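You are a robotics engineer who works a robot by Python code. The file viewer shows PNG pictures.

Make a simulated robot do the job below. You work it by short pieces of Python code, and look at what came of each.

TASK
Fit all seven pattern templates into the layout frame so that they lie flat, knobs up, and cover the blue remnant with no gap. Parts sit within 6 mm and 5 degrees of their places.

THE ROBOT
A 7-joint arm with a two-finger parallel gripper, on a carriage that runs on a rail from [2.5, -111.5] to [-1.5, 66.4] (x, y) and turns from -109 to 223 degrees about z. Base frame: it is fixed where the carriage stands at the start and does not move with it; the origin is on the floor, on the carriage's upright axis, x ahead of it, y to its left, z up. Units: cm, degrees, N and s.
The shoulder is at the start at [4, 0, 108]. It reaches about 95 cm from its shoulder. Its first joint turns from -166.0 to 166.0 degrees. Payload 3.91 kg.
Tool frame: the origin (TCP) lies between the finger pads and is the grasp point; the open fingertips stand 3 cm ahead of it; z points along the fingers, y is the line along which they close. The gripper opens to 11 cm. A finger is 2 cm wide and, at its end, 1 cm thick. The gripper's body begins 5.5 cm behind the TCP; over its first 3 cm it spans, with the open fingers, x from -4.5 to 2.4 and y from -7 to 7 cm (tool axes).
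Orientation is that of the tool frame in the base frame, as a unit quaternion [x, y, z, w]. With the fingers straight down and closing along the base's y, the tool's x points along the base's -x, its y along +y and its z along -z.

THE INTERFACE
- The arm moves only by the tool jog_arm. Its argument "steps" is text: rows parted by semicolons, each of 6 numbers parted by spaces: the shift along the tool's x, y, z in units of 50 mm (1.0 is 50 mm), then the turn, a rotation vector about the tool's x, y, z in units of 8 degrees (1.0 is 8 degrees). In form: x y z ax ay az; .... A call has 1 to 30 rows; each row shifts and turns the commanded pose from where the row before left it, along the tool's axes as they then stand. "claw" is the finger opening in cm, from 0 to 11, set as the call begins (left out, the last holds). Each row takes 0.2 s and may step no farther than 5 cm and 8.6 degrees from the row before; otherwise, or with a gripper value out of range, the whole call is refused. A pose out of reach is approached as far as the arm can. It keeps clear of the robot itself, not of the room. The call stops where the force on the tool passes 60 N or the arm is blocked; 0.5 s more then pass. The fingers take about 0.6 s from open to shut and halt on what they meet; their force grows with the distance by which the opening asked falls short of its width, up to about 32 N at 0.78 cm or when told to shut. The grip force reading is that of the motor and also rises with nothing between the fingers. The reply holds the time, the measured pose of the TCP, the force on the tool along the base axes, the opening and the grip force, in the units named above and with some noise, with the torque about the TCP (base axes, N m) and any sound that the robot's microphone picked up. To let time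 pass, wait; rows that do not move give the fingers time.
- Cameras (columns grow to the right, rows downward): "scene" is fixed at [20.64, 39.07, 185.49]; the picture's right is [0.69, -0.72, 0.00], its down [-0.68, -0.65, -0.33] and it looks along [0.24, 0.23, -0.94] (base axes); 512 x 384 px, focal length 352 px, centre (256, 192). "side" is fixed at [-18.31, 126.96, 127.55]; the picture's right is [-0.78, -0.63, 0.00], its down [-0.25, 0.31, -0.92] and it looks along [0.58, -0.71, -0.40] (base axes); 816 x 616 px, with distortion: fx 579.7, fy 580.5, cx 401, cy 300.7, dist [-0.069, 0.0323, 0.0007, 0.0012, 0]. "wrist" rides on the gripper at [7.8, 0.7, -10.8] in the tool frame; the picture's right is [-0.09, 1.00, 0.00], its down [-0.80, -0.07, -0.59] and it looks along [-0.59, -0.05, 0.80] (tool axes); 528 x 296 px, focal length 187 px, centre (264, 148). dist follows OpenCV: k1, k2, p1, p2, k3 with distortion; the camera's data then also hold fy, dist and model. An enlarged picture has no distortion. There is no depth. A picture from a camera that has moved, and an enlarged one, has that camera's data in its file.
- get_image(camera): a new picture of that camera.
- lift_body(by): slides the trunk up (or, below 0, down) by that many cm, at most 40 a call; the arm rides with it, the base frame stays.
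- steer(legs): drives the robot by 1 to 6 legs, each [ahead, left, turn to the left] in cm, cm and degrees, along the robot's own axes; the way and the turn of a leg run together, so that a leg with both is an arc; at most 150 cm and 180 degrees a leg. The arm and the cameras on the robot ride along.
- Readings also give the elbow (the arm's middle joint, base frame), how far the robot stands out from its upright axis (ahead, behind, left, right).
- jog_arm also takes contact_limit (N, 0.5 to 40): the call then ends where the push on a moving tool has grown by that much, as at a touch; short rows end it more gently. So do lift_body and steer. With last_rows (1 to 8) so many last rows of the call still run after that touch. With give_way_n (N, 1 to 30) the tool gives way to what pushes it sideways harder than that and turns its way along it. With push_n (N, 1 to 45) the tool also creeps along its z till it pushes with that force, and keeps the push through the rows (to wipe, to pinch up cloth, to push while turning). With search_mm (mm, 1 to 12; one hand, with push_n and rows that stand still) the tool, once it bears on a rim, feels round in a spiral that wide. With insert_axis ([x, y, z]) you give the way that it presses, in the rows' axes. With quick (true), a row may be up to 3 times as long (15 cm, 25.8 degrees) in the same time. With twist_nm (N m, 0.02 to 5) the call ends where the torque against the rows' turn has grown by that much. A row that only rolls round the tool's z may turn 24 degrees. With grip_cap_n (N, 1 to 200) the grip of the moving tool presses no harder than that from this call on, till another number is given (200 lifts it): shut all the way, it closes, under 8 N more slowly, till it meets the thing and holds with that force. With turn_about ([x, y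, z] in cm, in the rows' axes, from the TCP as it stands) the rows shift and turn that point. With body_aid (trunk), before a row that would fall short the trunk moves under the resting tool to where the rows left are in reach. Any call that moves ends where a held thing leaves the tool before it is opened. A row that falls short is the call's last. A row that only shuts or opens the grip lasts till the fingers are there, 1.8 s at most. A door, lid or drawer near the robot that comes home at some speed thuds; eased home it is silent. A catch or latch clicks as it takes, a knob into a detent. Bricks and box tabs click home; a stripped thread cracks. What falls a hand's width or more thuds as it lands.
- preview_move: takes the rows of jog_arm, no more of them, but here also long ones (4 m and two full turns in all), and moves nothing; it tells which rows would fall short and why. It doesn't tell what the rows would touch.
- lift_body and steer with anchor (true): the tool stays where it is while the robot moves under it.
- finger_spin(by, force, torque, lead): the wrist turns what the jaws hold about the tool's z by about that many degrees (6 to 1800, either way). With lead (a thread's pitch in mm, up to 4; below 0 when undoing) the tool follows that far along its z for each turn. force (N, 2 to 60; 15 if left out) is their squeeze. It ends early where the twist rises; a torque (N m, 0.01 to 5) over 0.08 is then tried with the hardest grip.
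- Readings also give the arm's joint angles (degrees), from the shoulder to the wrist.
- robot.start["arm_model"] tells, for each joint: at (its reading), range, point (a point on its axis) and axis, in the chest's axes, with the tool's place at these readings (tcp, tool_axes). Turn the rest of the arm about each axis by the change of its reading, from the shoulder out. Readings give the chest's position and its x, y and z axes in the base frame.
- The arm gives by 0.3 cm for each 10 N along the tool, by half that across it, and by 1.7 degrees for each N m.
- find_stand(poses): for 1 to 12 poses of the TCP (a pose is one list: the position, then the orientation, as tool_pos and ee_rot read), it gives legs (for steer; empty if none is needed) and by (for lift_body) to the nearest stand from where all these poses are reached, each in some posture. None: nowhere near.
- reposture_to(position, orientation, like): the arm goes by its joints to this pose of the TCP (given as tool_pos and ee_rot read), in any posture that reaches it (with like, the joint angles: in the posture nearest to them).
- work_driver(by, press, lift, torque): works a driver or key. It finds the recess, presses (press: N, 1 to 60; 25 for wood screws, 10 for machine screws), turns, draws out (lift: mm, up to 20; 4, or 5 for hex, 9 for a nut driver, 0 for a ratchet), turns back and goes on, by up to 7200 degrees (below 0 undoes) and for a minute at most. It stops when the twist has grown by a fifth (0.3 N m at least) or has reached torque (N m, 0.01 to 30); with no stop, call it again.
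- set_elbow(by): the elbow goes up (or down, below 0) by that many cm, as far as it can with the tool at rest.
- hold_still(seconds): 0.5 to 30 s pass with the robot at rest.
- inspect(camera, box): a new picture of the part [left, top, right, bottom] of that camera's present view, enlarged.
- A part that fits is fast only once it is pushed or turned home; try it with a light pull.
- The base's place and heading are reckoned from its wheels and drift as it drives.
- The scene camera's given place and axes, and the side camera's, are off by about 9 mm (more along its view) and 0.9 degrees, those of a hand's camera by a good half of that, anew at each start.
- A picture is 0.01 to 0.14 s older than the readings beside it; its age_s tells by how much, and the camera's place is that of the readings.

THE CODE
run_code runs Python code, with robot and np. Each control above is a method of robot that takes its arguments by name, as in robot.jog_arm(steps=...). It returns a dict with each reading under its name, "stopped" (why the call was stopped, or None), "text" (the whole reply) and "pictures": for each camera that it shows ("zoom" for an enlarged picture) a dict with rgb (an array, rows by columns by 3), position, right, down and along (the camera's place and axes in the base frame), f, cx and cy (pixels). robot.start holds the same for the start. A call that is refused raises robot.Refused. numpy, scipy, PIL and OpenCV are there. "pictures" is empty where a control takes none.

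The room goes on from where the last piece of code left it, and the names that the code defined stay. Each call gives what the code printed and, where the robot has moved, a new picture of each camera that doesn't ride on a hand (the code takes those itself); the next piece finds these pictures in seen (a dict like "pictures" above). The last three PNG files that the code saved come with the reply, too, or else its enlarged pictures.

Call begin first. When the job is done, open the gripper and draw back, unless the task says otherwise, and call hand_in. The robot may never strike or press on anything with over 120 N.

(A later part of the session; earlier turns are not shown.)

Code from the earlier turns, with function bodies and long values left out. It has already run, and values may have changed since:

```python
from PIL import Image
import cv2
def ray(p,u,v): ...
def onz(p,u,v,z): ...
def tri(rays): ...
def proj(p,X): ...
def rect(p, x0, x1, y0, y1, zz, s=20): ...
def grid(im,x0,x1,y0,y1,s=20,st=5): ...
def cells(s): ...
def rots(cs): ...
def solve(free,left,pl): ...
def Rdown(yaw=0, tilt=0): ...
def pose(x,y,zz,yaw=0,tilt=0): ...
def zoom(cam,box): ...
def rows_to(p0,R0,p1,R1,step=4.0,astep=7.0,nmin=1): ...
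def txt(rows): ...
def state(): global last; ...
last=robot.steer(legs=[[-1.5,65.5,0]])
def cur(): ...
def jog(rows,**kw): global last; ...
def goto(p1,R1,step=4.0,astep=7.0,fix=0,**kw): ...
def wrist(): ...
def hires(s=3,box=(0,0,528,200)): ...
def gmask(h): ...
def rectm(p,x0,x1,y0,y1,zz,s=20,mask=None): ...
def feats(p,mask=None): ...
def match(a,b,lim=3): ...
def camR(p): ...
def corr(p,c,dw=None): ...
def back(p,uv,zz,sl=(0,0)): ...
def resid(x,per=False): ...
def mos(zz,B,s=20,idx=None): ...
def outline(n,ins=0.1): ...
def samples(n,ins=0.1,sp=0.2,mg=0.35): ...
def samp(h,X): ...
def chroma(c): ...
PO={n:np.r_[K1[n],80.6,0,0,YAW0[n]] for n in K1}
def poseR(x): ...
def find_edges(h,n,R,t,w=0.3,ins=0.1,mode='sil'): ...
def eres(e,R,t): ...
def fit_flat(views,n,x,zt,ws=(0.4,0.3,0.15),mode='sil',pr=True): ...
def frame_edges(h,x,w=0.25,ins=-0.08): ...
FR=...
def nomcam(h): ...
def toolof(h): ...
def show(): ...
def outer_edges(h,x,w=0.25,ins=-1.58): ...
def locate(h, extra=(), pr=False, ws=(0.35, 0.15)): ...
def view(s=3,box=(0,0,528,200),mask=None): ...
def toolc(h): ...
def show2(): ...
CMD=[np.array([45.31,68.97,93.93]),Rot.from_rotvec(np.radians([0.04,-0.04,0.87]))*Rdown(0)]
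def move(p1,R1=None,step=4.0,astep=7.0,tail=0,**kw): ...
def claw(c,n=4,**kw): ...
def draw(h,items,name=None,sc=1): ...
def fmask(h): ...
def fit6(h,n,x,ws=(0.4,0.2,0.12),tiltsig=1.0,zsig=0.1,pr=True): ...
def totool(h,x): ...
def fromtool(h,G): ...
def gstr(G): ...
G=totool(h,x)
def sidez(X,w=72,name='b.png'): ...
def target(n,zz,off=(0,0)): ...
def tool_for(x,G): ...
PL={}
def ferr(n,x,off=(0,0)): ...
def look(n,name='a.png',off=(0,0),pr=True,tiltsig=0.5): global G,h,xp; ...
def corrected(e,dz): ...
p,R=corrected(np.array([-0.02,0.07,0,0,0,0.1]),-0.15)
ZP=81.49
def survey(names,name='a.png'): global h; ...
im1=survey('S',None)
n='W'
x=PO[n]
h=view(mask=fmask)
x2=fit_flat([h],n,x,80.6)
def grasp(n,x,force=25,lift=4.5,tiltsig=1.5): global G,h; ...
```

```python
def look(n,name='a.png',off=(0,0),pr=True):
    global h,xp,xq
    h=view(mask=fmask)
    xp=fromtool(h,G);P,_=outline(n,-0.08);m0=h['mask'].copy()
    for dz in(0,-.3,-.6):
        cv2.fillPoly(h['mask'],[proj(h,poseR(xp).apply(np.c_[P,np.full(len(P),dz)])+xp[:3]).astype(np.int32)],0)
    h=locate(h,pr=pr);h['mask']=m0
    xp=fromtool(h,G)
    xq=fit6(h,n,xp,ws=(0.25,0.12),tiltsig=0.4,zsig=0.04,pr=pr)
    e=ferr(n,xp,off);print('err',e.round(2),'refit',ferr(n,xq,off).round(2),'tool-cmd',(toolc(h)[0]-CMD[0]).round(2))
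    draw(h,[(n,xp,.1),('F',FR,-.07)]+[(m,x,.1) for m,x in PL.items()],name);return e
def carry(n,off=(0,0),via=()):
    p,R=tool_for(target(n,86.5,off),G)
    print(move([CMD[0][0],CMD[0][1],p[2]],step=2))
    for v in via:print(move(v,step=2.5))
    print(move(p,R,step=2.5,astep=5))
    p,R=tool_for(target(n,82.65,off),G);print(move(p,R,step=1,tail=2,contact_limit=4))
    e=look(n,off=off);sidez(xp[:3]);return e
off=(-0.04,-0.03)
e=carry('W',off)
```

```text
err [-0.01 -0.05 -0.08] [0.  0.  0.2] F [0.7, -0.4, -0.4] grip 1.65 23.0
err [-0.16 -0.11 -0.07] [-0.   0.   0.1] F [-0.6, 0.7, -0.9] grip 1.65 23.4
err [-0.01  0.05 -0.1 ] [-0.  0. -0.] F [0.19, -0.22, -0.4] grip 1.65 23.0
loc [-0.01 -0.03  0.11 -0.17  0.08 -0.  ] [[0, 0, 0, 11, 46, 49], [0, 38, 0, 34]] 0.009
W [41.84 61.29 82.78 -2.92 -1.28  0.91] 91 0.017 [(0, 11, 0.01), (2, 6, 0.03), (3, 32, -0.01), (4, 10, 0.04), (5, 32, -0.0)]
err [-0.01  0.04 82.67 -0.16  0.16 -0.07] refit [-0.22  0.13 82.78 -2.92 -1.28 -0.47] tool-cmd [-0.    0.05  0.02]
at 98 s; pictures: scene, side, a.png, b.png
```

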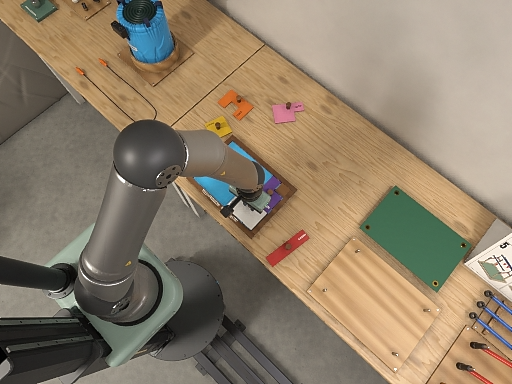

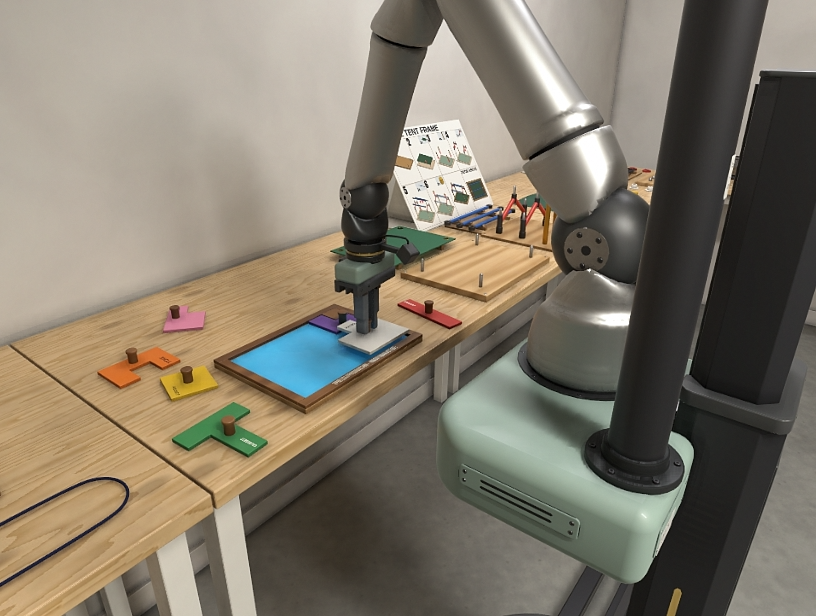

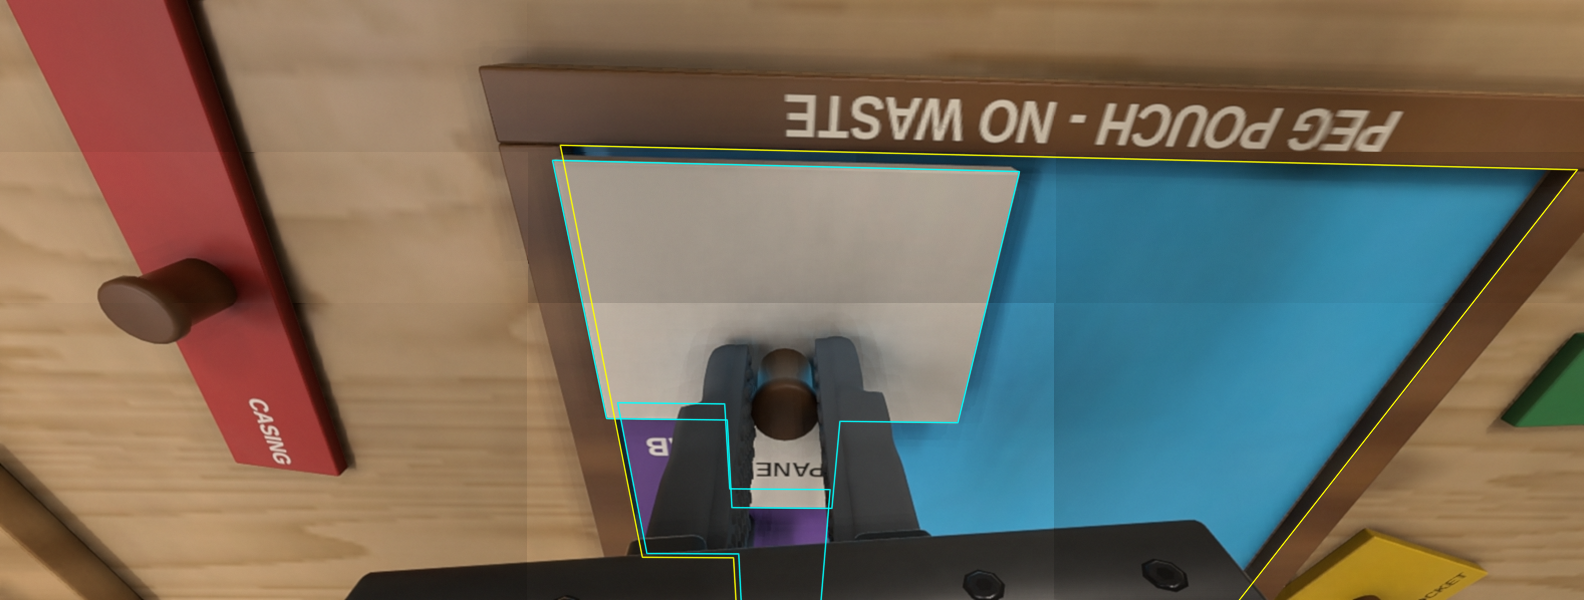

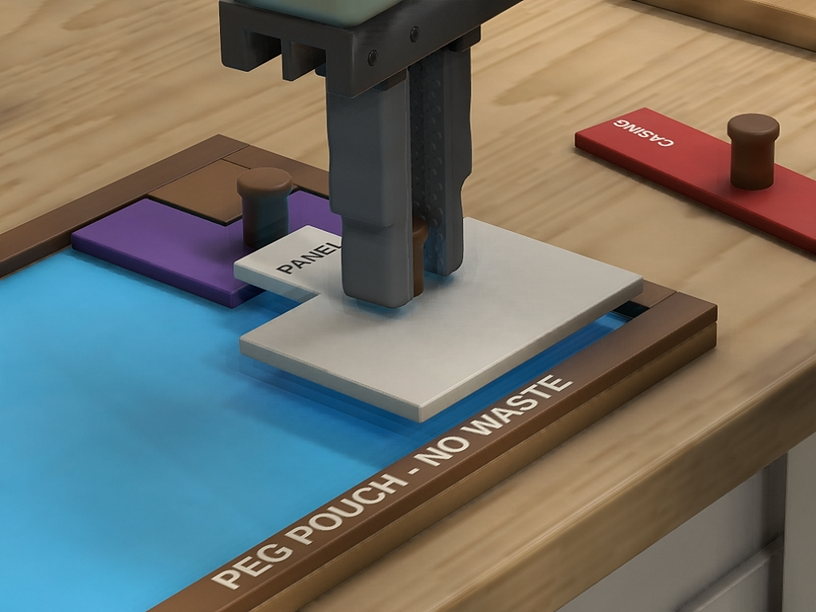

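```python
def lower(n,e,off=(0,0)):
    p,R=corrected(e,82.2-e[2]);print(move(p,R,step=0.5,tail=2,contact_limit=3))
    e=look(n,None,off,pr=False)
    if last['stopped'] or np.abs(e[:2]).max()>0.12 or abs(e[5])>0.7:
        look(n,off=off);sidez(xp[:3]);return e,False
    e2=e.copy();e2[:2]*=0.7;e2[5]*=0.7
    p,R=corrected(e2,81.72-e[2]);print(move(p,R,step=0.25,tail=2,contact_limit=3))
    e=look(n,None,off,pr=False)
    if last['stopped'] or last['mean force'][2]>1:
        look(n,off=off);sidez(xp[:3]);return e,False
    p,R=corrected(e,81.42-e[2]);print(move(p,R,step=0.4,tail=3,contact_limit=3))
    e=look(n,'a.png',off);sidez(xp[:3]);return e,True
e,ok=lower('W',e,off);print(ok)
```

```text
err [ 0.02 -0.01  0.03] [-0.   0.  -0.1] F [0.17, -0.06, -0.73] grip 1.65 23.3
err [-0.03 -0.08 82.09 -0.12  0.19 -0.05] refit [-0.14 -0.07 82.15 -0.16 -0.87 -0.05] tool-cmd [-0.03 -0.04 -0.08]
err [-0.07  0.03 -0.01] [-0.   0.  -0.1] F [0.09, 0.03, -0.26] grip 1.65 23.4
err [-0.02  0.07 81.78 -0.16  0.22 -0.08] refit [-0.1   0.07 81.84 -0.18 -0.75 -0.11] tool-cmd [-0.04  0.06 -0.02]
STOPPED stopped in row 3: the force on the tool changed by as much as was asked; the commanded pose now lies on the row's line, as far along as the tool got
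err [-0.09  0.17 -0.02] [-0.   0.  -0.2] F [0.12, 0.34, 3.03] grip 1.65 23.3
loc [ 0.11  0.03  0.04 -0.03  0.12 -0.04] [[0, 0, 0, 13, 43, 45], [0, 35, 0, 28]] 0.01
W [42.07 61.2  81.55 -0.15  0.3   1.23] 136 0.008 [(0, 10, 0.0), (2, 6, -0.01), (3, 32, 0.0), (4, 50, -0.03), (5, 32, -0.0), (6, 6, -0.01)]
err [-0.05  0.03 81.55 -0.12  0.17 -0.06] refit [ 0.    0.04 81.55 -0.15  0.3  -0.16] tool-cmd [-0.   -0.09  0.13]
True
at 101 s; pictures: scene, side, a.png, b.png
```

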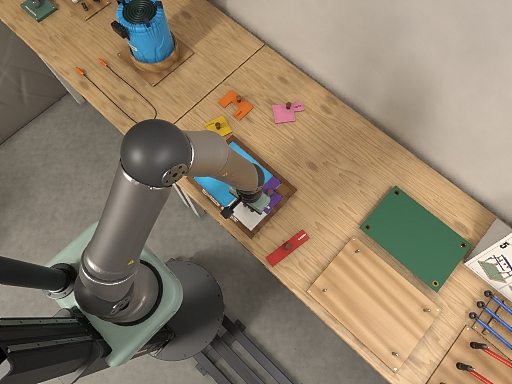

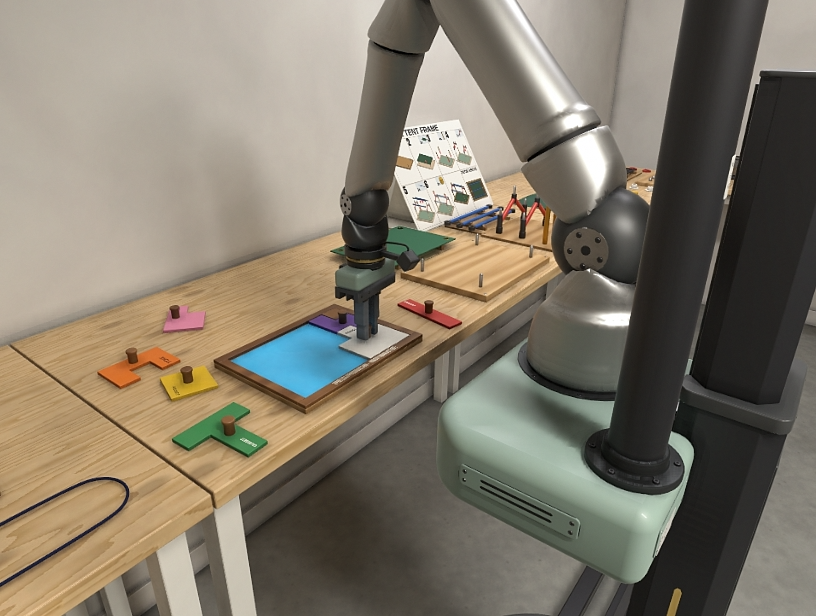

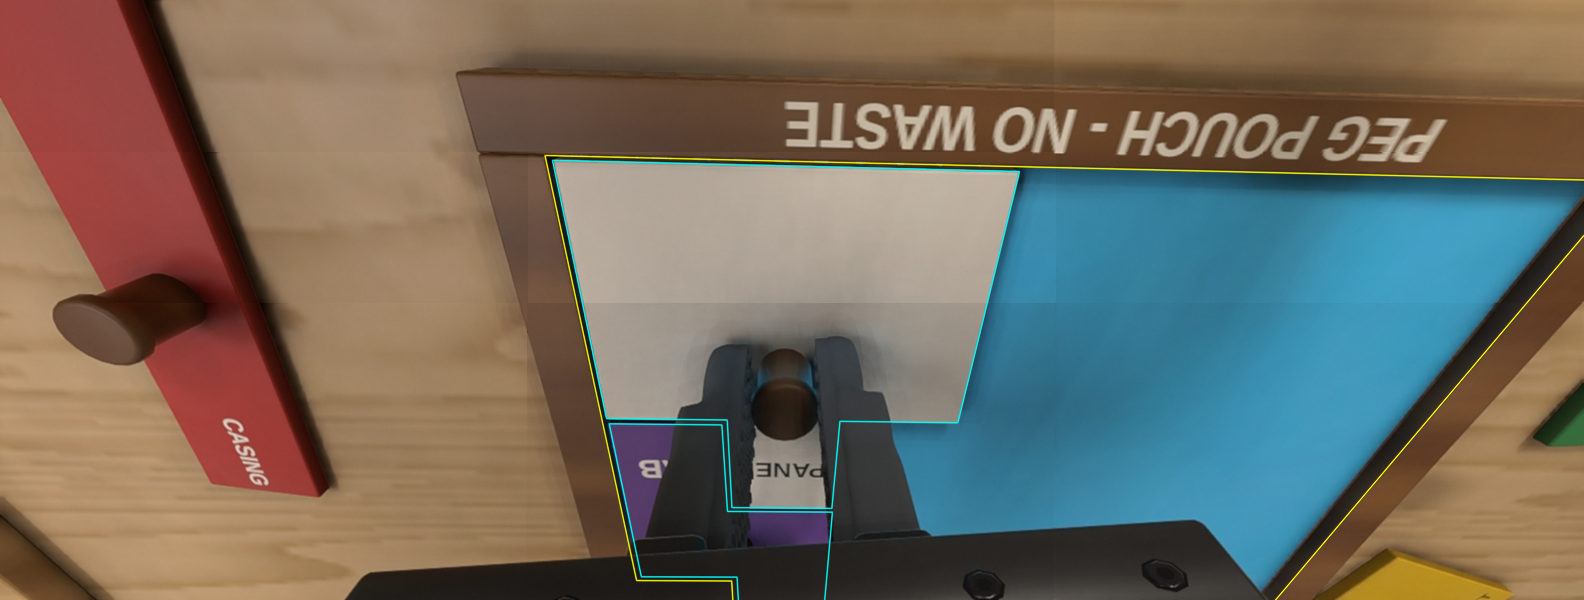

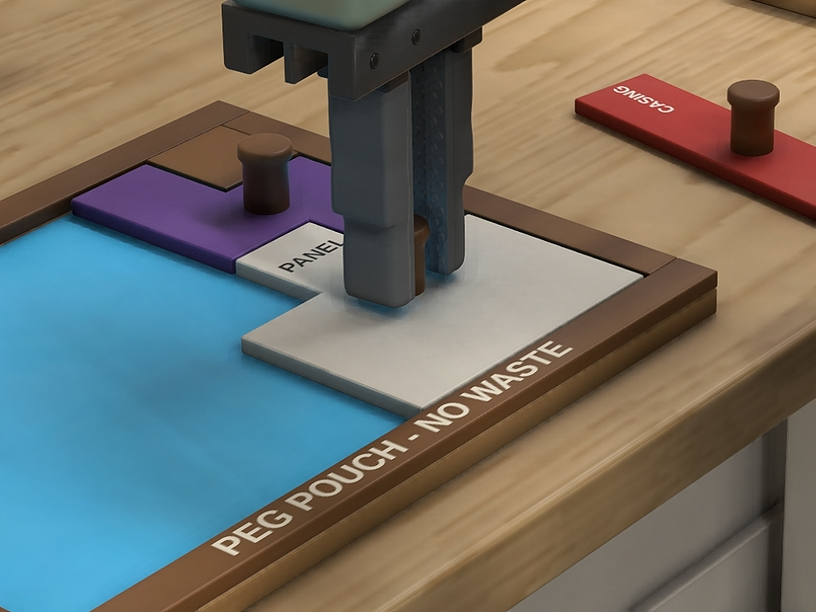

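```python
ZP=81.5
def release(n):
    CMD[0],CMD[1]=toolc(h)
    claw(2.2,3);claw(3.6,3)
    print(move(CMD[0]+[0,0,5],step=1.5,tail=1))
    im=survey([n],None)
    d=toolc(h)[0]-CMD[0];print('tool-cmd',d.round(2));CMD[0]=CMD[0]+0.7*d
    return im
def hover(n,yaw,tilt=0):
    global h
    x=PO[n]
    print(move([x[0],x[1],90],Rdown(yaw,tilt),claw=4.5))
    print(move([x[0],x[1],87],step=2,tail=1),last['joint angles'])
    h=view(mask=fmask);x2=fit_flat([h],n,x,80.6);print(toolc(h)[0],'moved',(x2-x).round(2))
    return x2,draw(h,[(n,x2,.1)])
im1=release('W')
n='T';x2,im2=hover(n,90)
Image.fromarray(np.vstack([im1,im2])).save('a.png')
```

```text
err [-0.04  0.02 -0.02] [ 0.1 -0.1  0.2] F [0.2, 0.5, 0.4] grip 3.64 0.0
loc [ 0.01  0.05  0.08 -0.08  0.01  0.03] [[0, 5, 0, 29, 83, 50], [0, 29, 0, 43]] 0.009
W [42.059 61.196 81.5    0.     0.     1.331] 167 0.02 [(0, 14, 0.03), (1, 15, 0.03), (2, 5, 0.04), (3, 32, 0.02), (4, 50, 0.01), (5, 32, 0.02), (6, 4, 0.02), (7, 15, 0.03)]
    W off [-0.04  0.   -0.05]
tool-cmd [-0.04  0.02 -0.02]
err [ 0.05 -0.13  0.08] [-0.2 -0.4  0.3] F [-0.1, -0.9, 0.1] grip 4.52 0.1
err [ 0.09 -0.03 -0.13] [-0.  -0.3  0.2] F [0.1, -0.2, -0.5] grip 4.52 0.1 [-26.4, 35.3, 12.6, 116.6, -15.4, 29.3, -39.5]
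T [38.831 92.283 80.6    0.     0.     4.686] 141 0.009 [(0, 29, 0.01), (1, 14, -0.01), (2, 15, -0.0), (3, 33, -0.0), (4, 14, 0.01), (5, 12, 0.0), (6, 15, -0.0), (7, 9, -0.02)]
[38.82721722 92.33132355 86.96900837] moved [ 0.1  -0.04  0.    0.    0.    0.05]
at 108 s; pictures: scene, side, a.png
```

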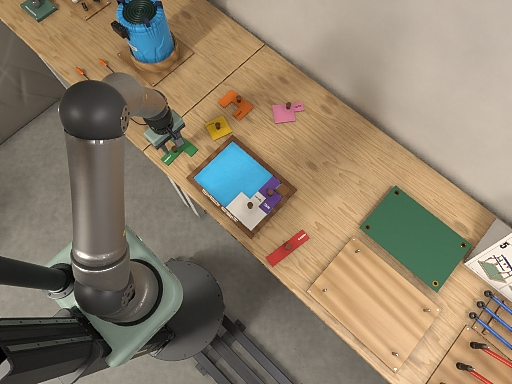

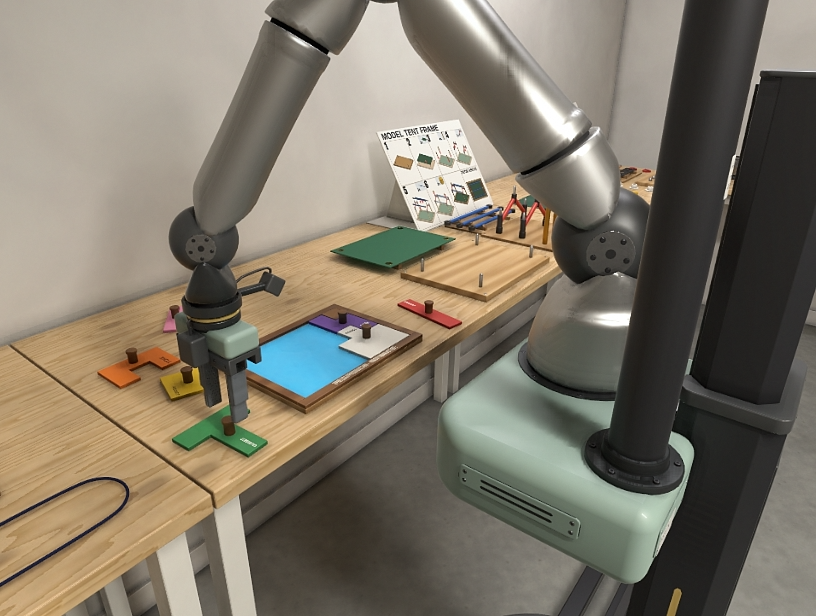

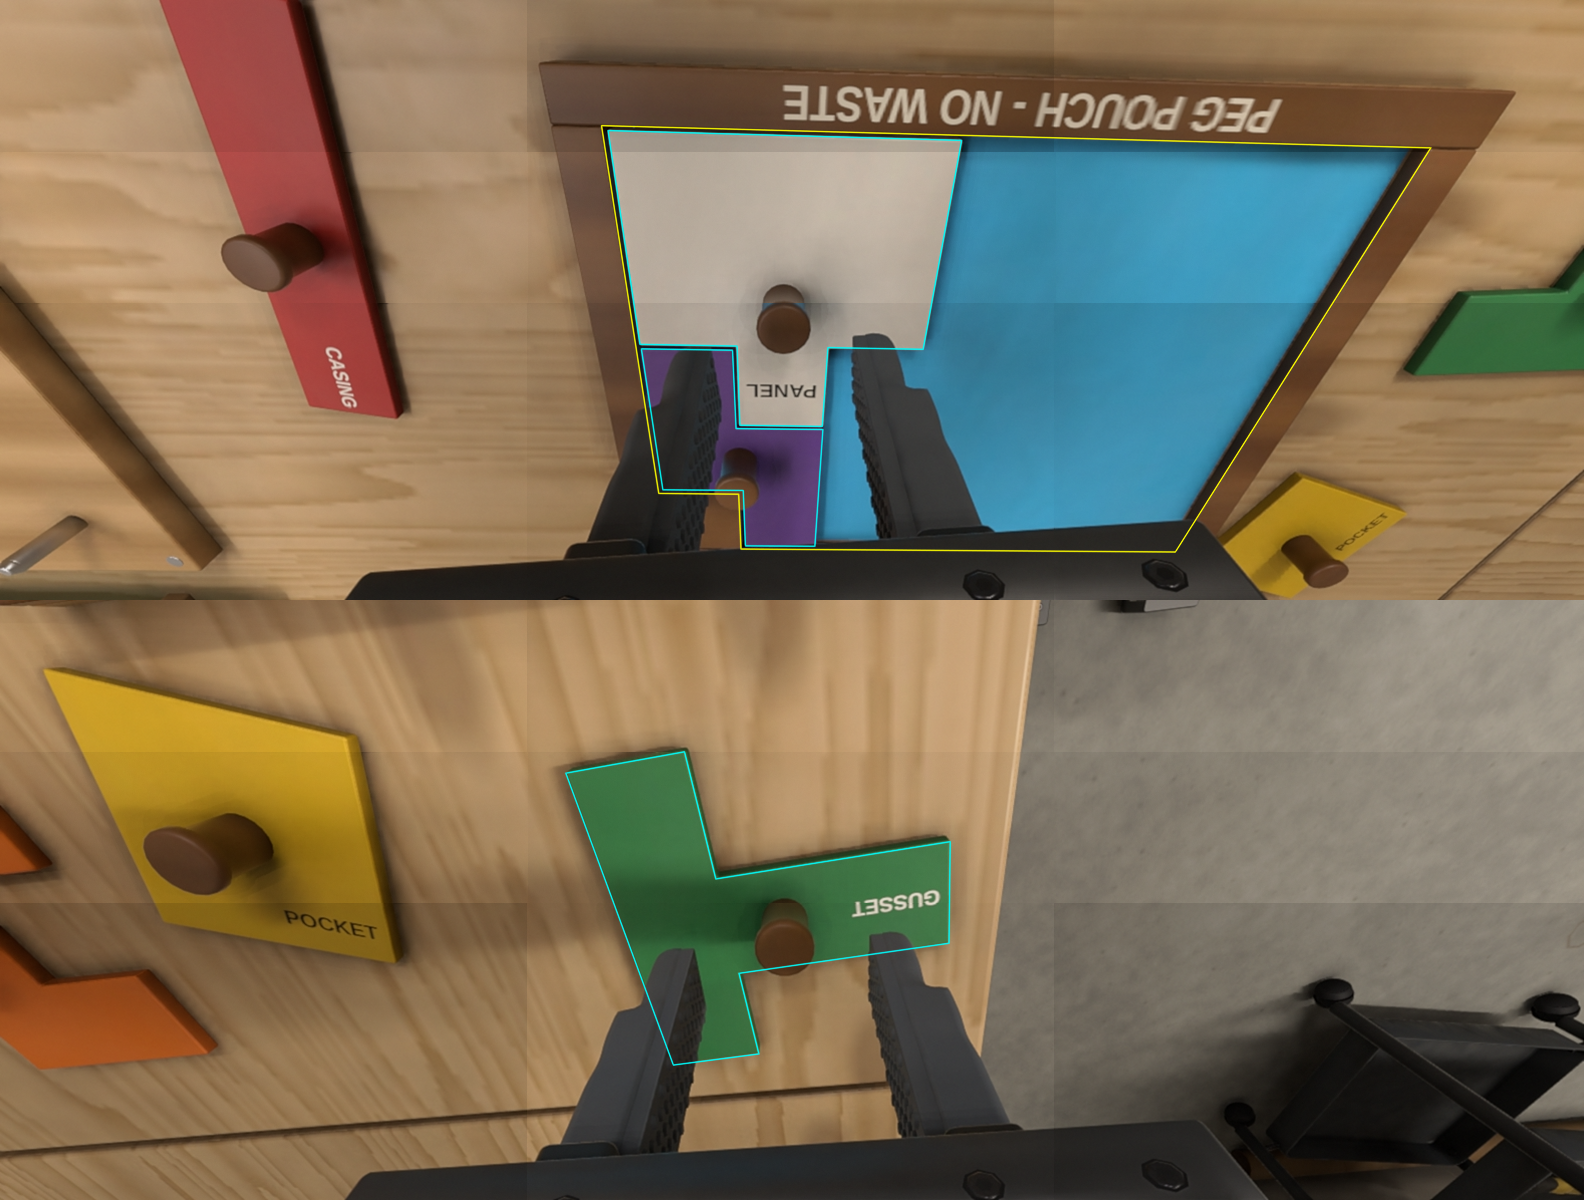

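```python
print(grasp('T',x2))
```

```text
err [0.04 0.01 0.09] [-0.  -0.3  0.2] F [-0.2, 0.7, 0.2] grip 4.52 0.0
T [38.76 92.23 80.57 -0.06  0.01  4.58] 131 0.002 [(0, 24, 0.01), (1, 14, -0.01), (2, 15, 0.0), (3, 33, 0.0), (4, 14, 0.0), (5, 7, -0.0), (6, 15, 0.0), (7, 9, -0.01)]
before [0.041 0.005 3.369] [ -0.02   0.25 -85.49]
(1.65, 22.8, [-0.08, 0.09, -0.07], [-0.01, -0.06, -0.01])
T [38.74 92.24 80.58 -0.07  0.02  4.66] 125 0.0 [(0, 40, 0.0), (1, 14, 0.0), (2, 15, 0.0), (3, 33, 0.0), (4, 14, -0.0), (5, 9, 0.0)]
shut [0.041 0.027 3.398] [ -0.01   0.26 -85.43]
err [-0.14  0.07  0.18] [-0.  -0.3  0.2] F [-0.37, 0.17, -0.06] grip 1.65 22.6
T [38.65 92.34 85.17 -0.49 -0.32  4.54] 125 0.0 [(0, 40, 0.0), (1, 14, -0.0), (2, 15, 0.01), (3, 33, 0.0), (4, 14, 0.0), (5, 9, 0.0)]
lifted [0.032 0.028 3.414] [ -0.37   0.03 -85.66]
True
at 114 s; pictures: scene, side, a.png, b.png
```

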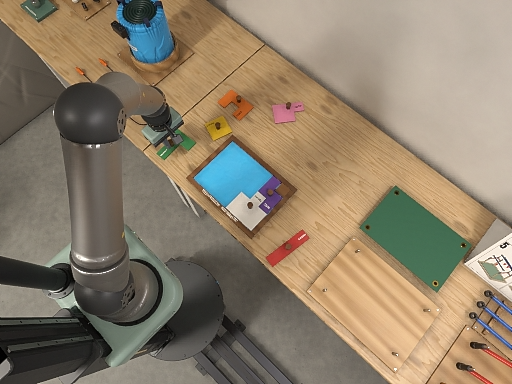

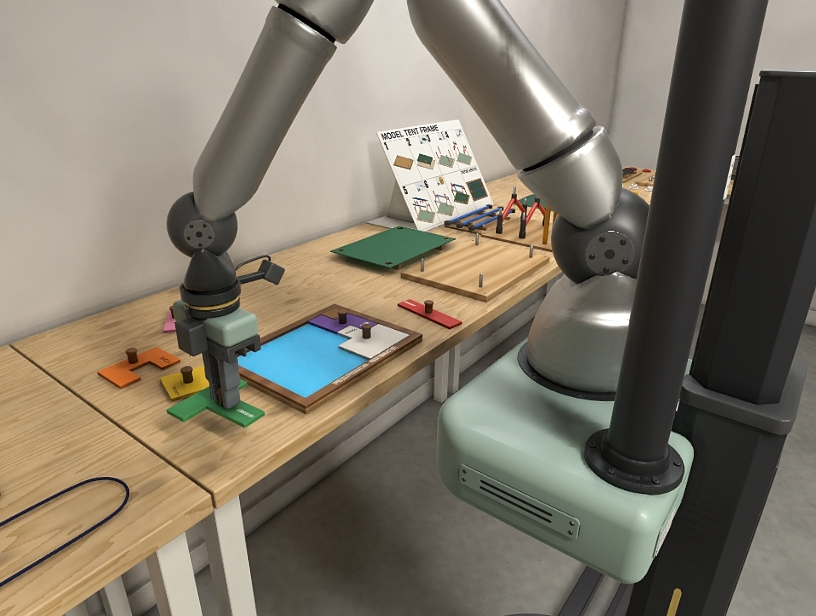

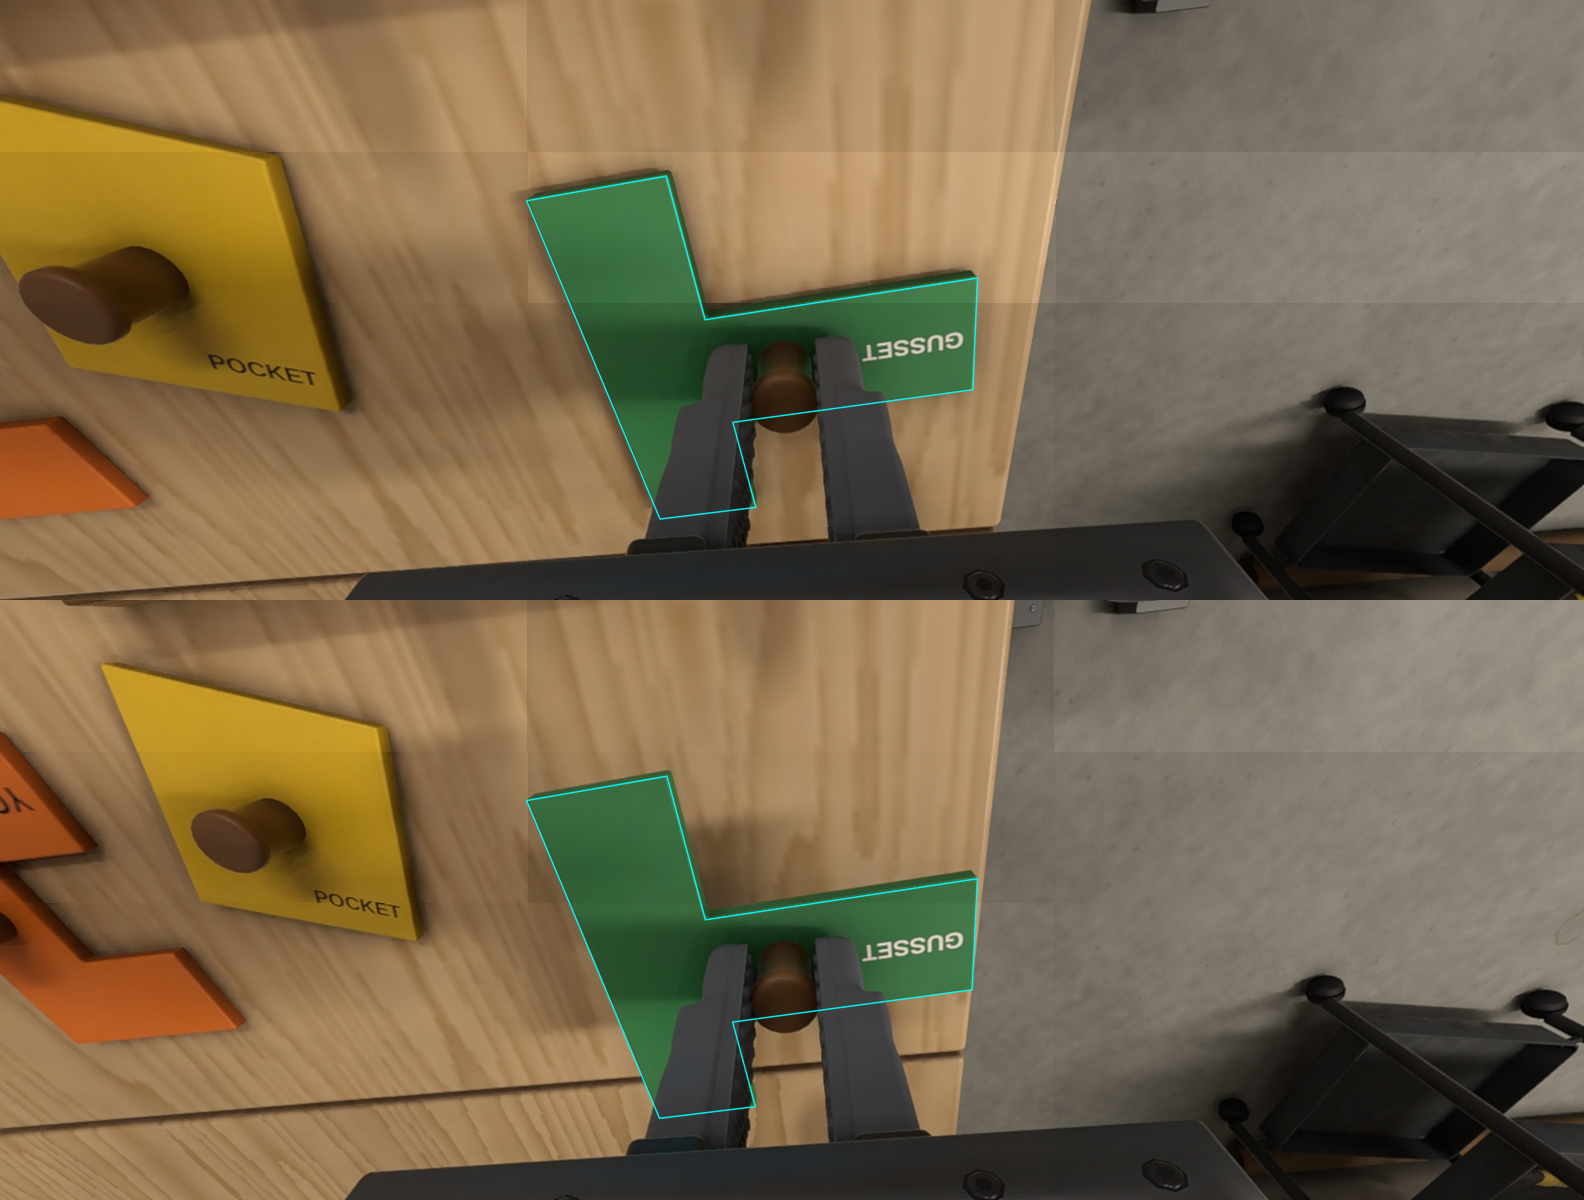

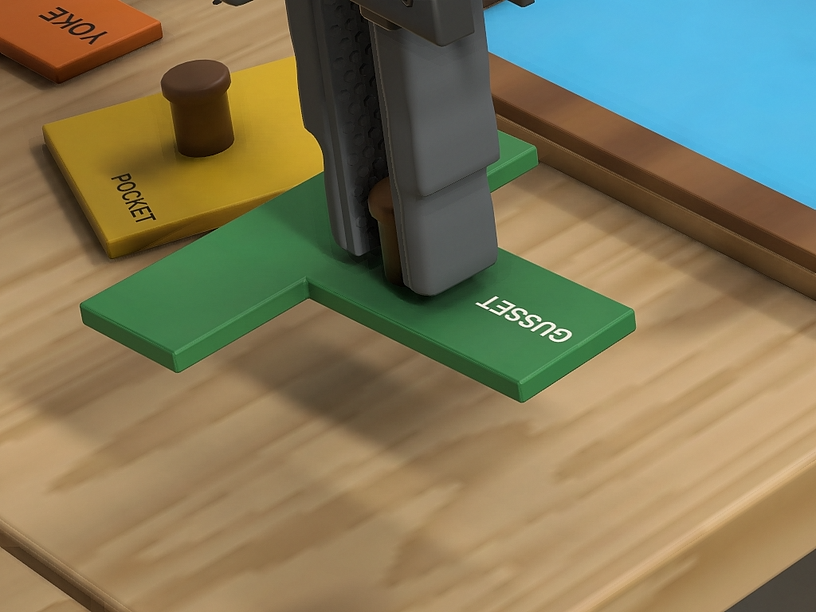

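```python
off=(0,0);e=carry('T',off)
```

```text
err [-0.14 -0.1   0.18] [ 0.1 -0.4  0.2] F [0.7, 0.1, 0.4] grip 1.65 22.6
err [0.05 0.03 0.16] [-0.2  0.   0.1] F [0.1, -0.2, 0.1] grip 1.65 22.7
err [-0.04 -0.06 -0.09] [-0.2  0.   0.1] F [0.11, 0.13, -0.21] grip 1.65 22.6
loc [ 0.01  0.01 -0.07 -0.12 -0.   -0.06] [[41, 10, 5, 39, 0, 38], [34, 43, 0, 29]] 0.01
T [ 49.09  68.59  82.57   0.16  -0.18 -88.73] 115 0.003 [(0, 40, -0.0), (1, 14, 0.0), (2, 15, 0.0), (3, 23, 0.0), (4, 14, -0.0), (5, 9, 0.01)]
err [ 0.    0.02 82.55  0.1  -0.25 -0.09] refit [-0.03  0.03 82.57  0.16 -0.18 -0.11] tool-cmd [-0.01  0.04 -0.1 ]
at 121 s; pictures: scene, side, a.png, b.png
```

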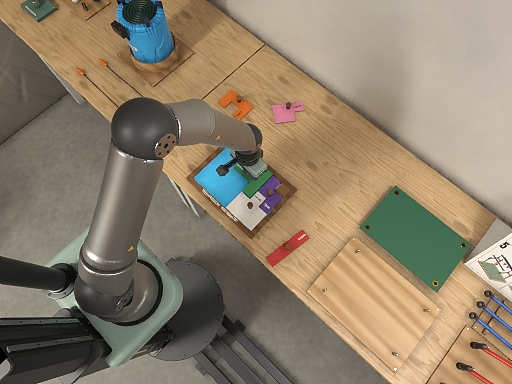

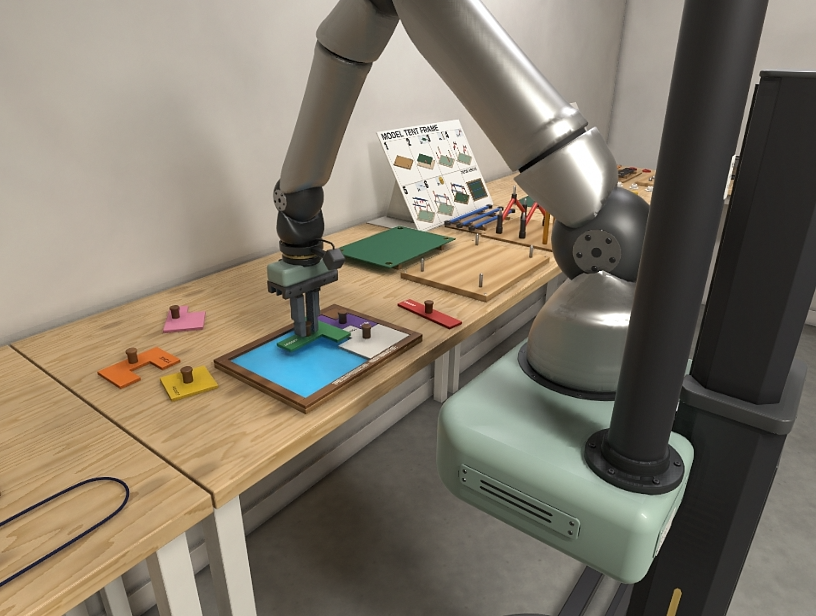

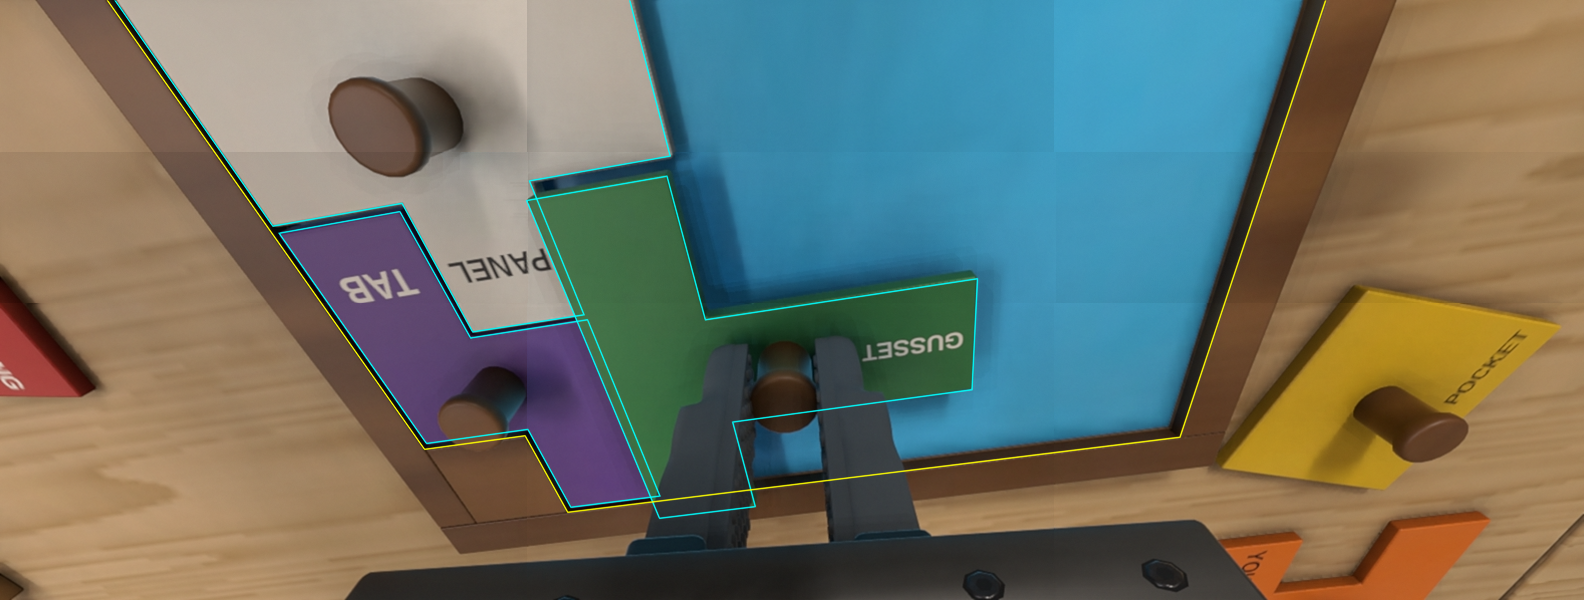

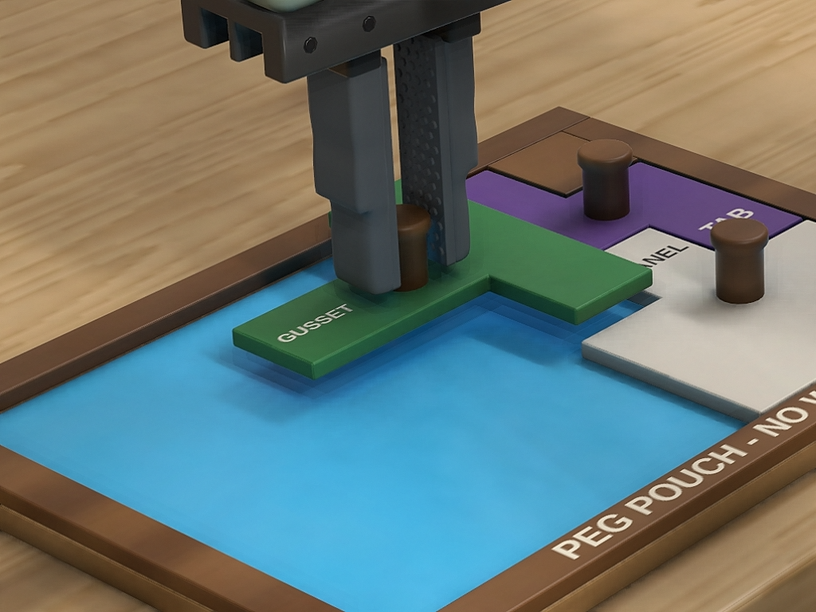

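```python
e,ok=lower('T',e,off);print(ok)
```

```text
err [-0.   -0.07 -0.03] [-0.2  0.   0. ] F [0.06, -0.23, -0.11] grip 1.65 23.3
err [ 0.    0.03 82.24  0.11 -0.27 -0.09] refit [-0.14 -0.01 82.31 -1.21  1.24 -0.89] tool-cmd [-0.    0.07 -0.06]
err [ 0.02 -0.11  0.05] [-0.1  0.  -0.1] F [0.2, -0.07, -0.6] grip 1.65 23.1
err [ 0.06 -0.06 81.83  0.12 -0.21 -0.09] refit [-0.08 -0.11 81.9  -1.3   1.5  -0.83] tool-cmd [ 0.06 -0.    0.05]
STOPPED stopped in row 4: the force on the tool changed by as much as was asked; the commanded pose now lies on the row's line, as far along as the tool got
err [-0.    0.06  0.08] [-0.2  0.  -0.1] F [0.09, -0.56, 1.15] grip 1.65 23.3
loc [ 0.11  0.17  0.04 -0.18 -0.03 -0.11] [[41, 10, 4, 39, 0, 38], [20, 39, 0, 27]] 0.015
T [ 49.05  68.56  81.59  -2.09  -0.01 -88.88] 116 0.015 [(0, 41, -0.0), (1, 14, 0.01), (2, 15, 0.01), (3, 23, -0.0), (4, 14, -0.01), (5, 9, 0.01)]
err [-0.01  0.02 81.5   0.11 -0.25 -0.09] refit [-0.08 -0.   81.59 -2.09 -0.01 -0.26] tool-cmd [ 0.05 -0.04  0.06]
True
at 124 s; pictures: scene, side, a.png, b.png
```

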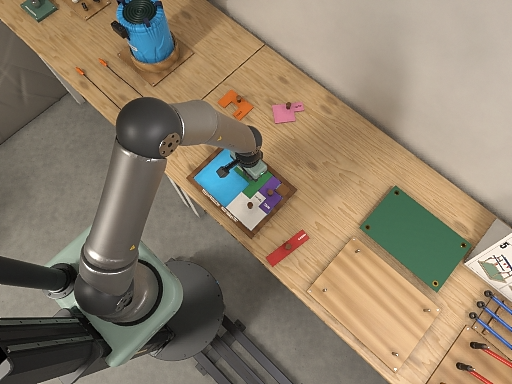

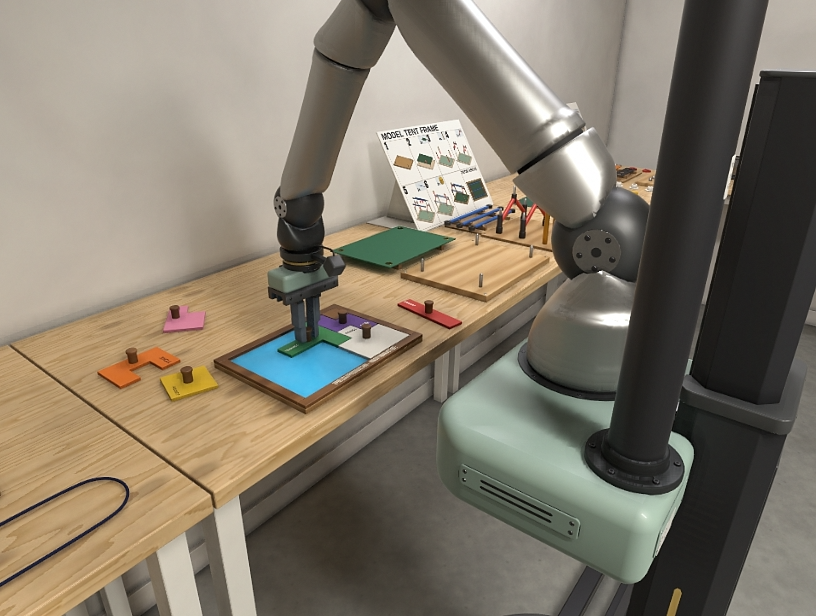

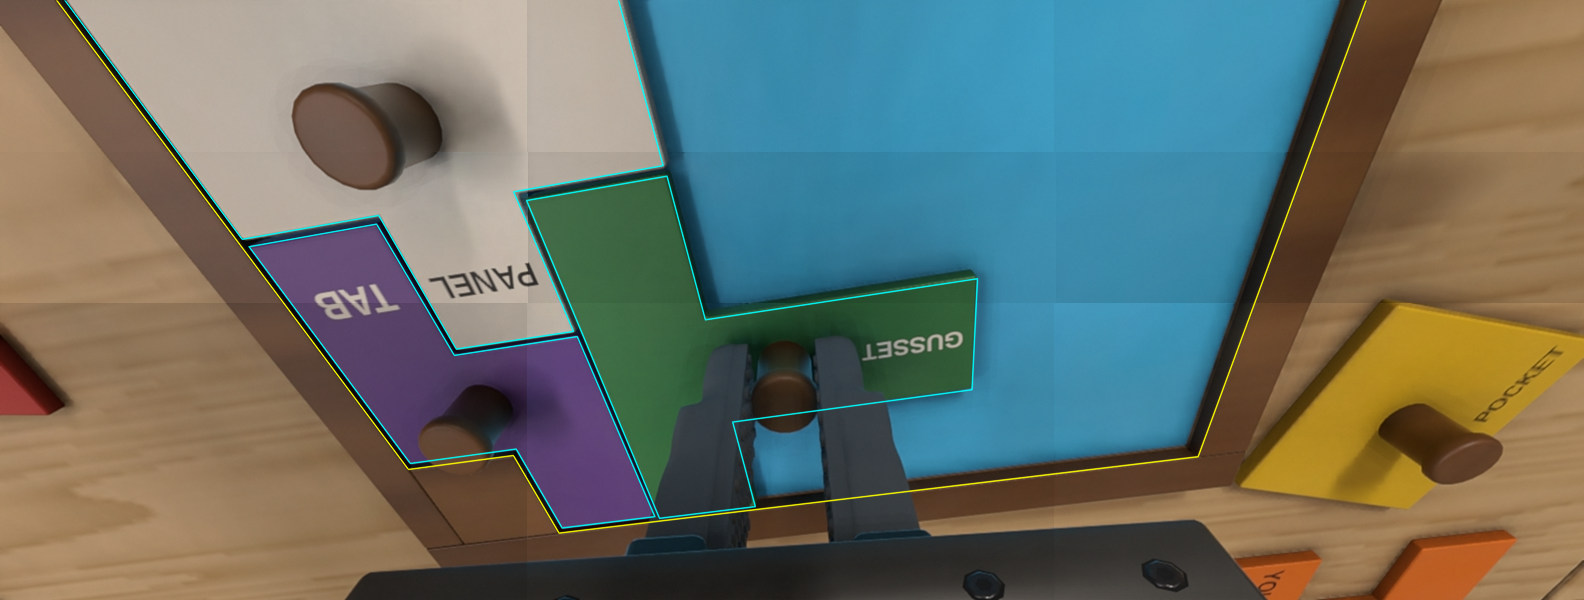

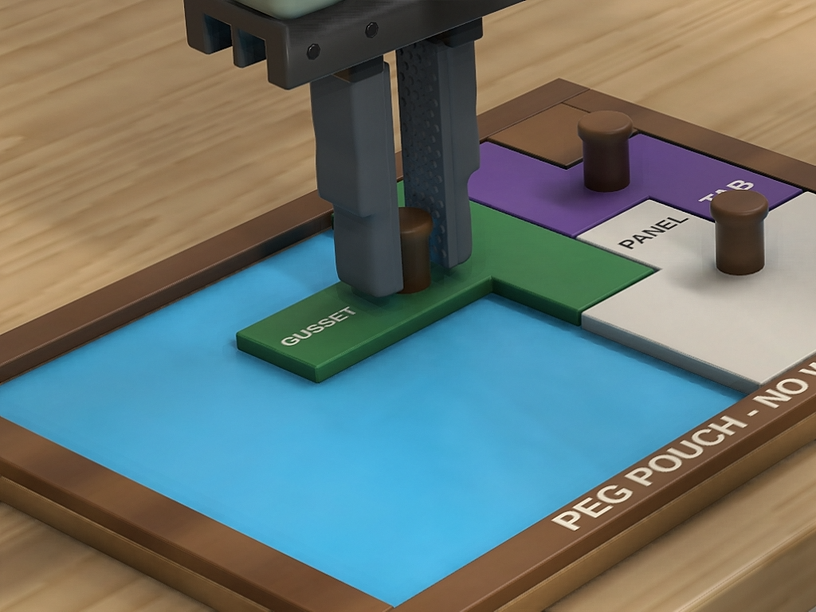

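```python
im1=release('T')
n='U';x2,im2=hover(n,90)
Image.fromarray(np.vstack([im1,im2])).save('a.png')
```

```text
err [ 0.04 -0.05  0.09] [0.  0.  0.2] F [0.3, 0.2, 0.2] grip 3.65 0.1
loc [-0.07  0.08  0.11 -0.19 -0.02  0.03] [[39, 10, 7, 40, 0, 38], [43, 43, 0, 32]] 0.01
T [ 48.906  68.553  81.5     0.      0.    -88.421] 109 0.005 [(0, 20, 0.02), (1, 14, 0.0), (2, 15, -0.0), (3, 31, -0.0), (4, 14, 0.02), (6, 15, 0.0)]
    T off [-0.22 -0.01  0.19]
tool-cmd [ 0.04 -0.01  0.05]
err [-0.01 -0.07  0.02] [ 0.1  0.1 -0.1] F [-0.3, -0.5, 0.0] grip 4.57 0.0
err [ 0.01 -0.02 -0.01] [0.1 0.1 0. ] F [-0.2, 0.6, -0.8] grip 4.57 0.1 [-16.0, 64.7, 12.6, 54.4, -12.8, 62.1, -62.1]
U [66.762 91.021 80.6    0.     0.     1.817] 150 0.01 [(0, 50, -0.0), (1, 32, -0.01), (2, 14, -0.03), (3, 15, 0.01), (4, 16, 0.01), (5, 3, 0.01), (7, 20, -0.05)]
[66.75293558 91.026037   86.80169875] moved [0.02 0.13 0.   0.   0.   0.13]
at 132 s; pictures: scene, side, a.png
```

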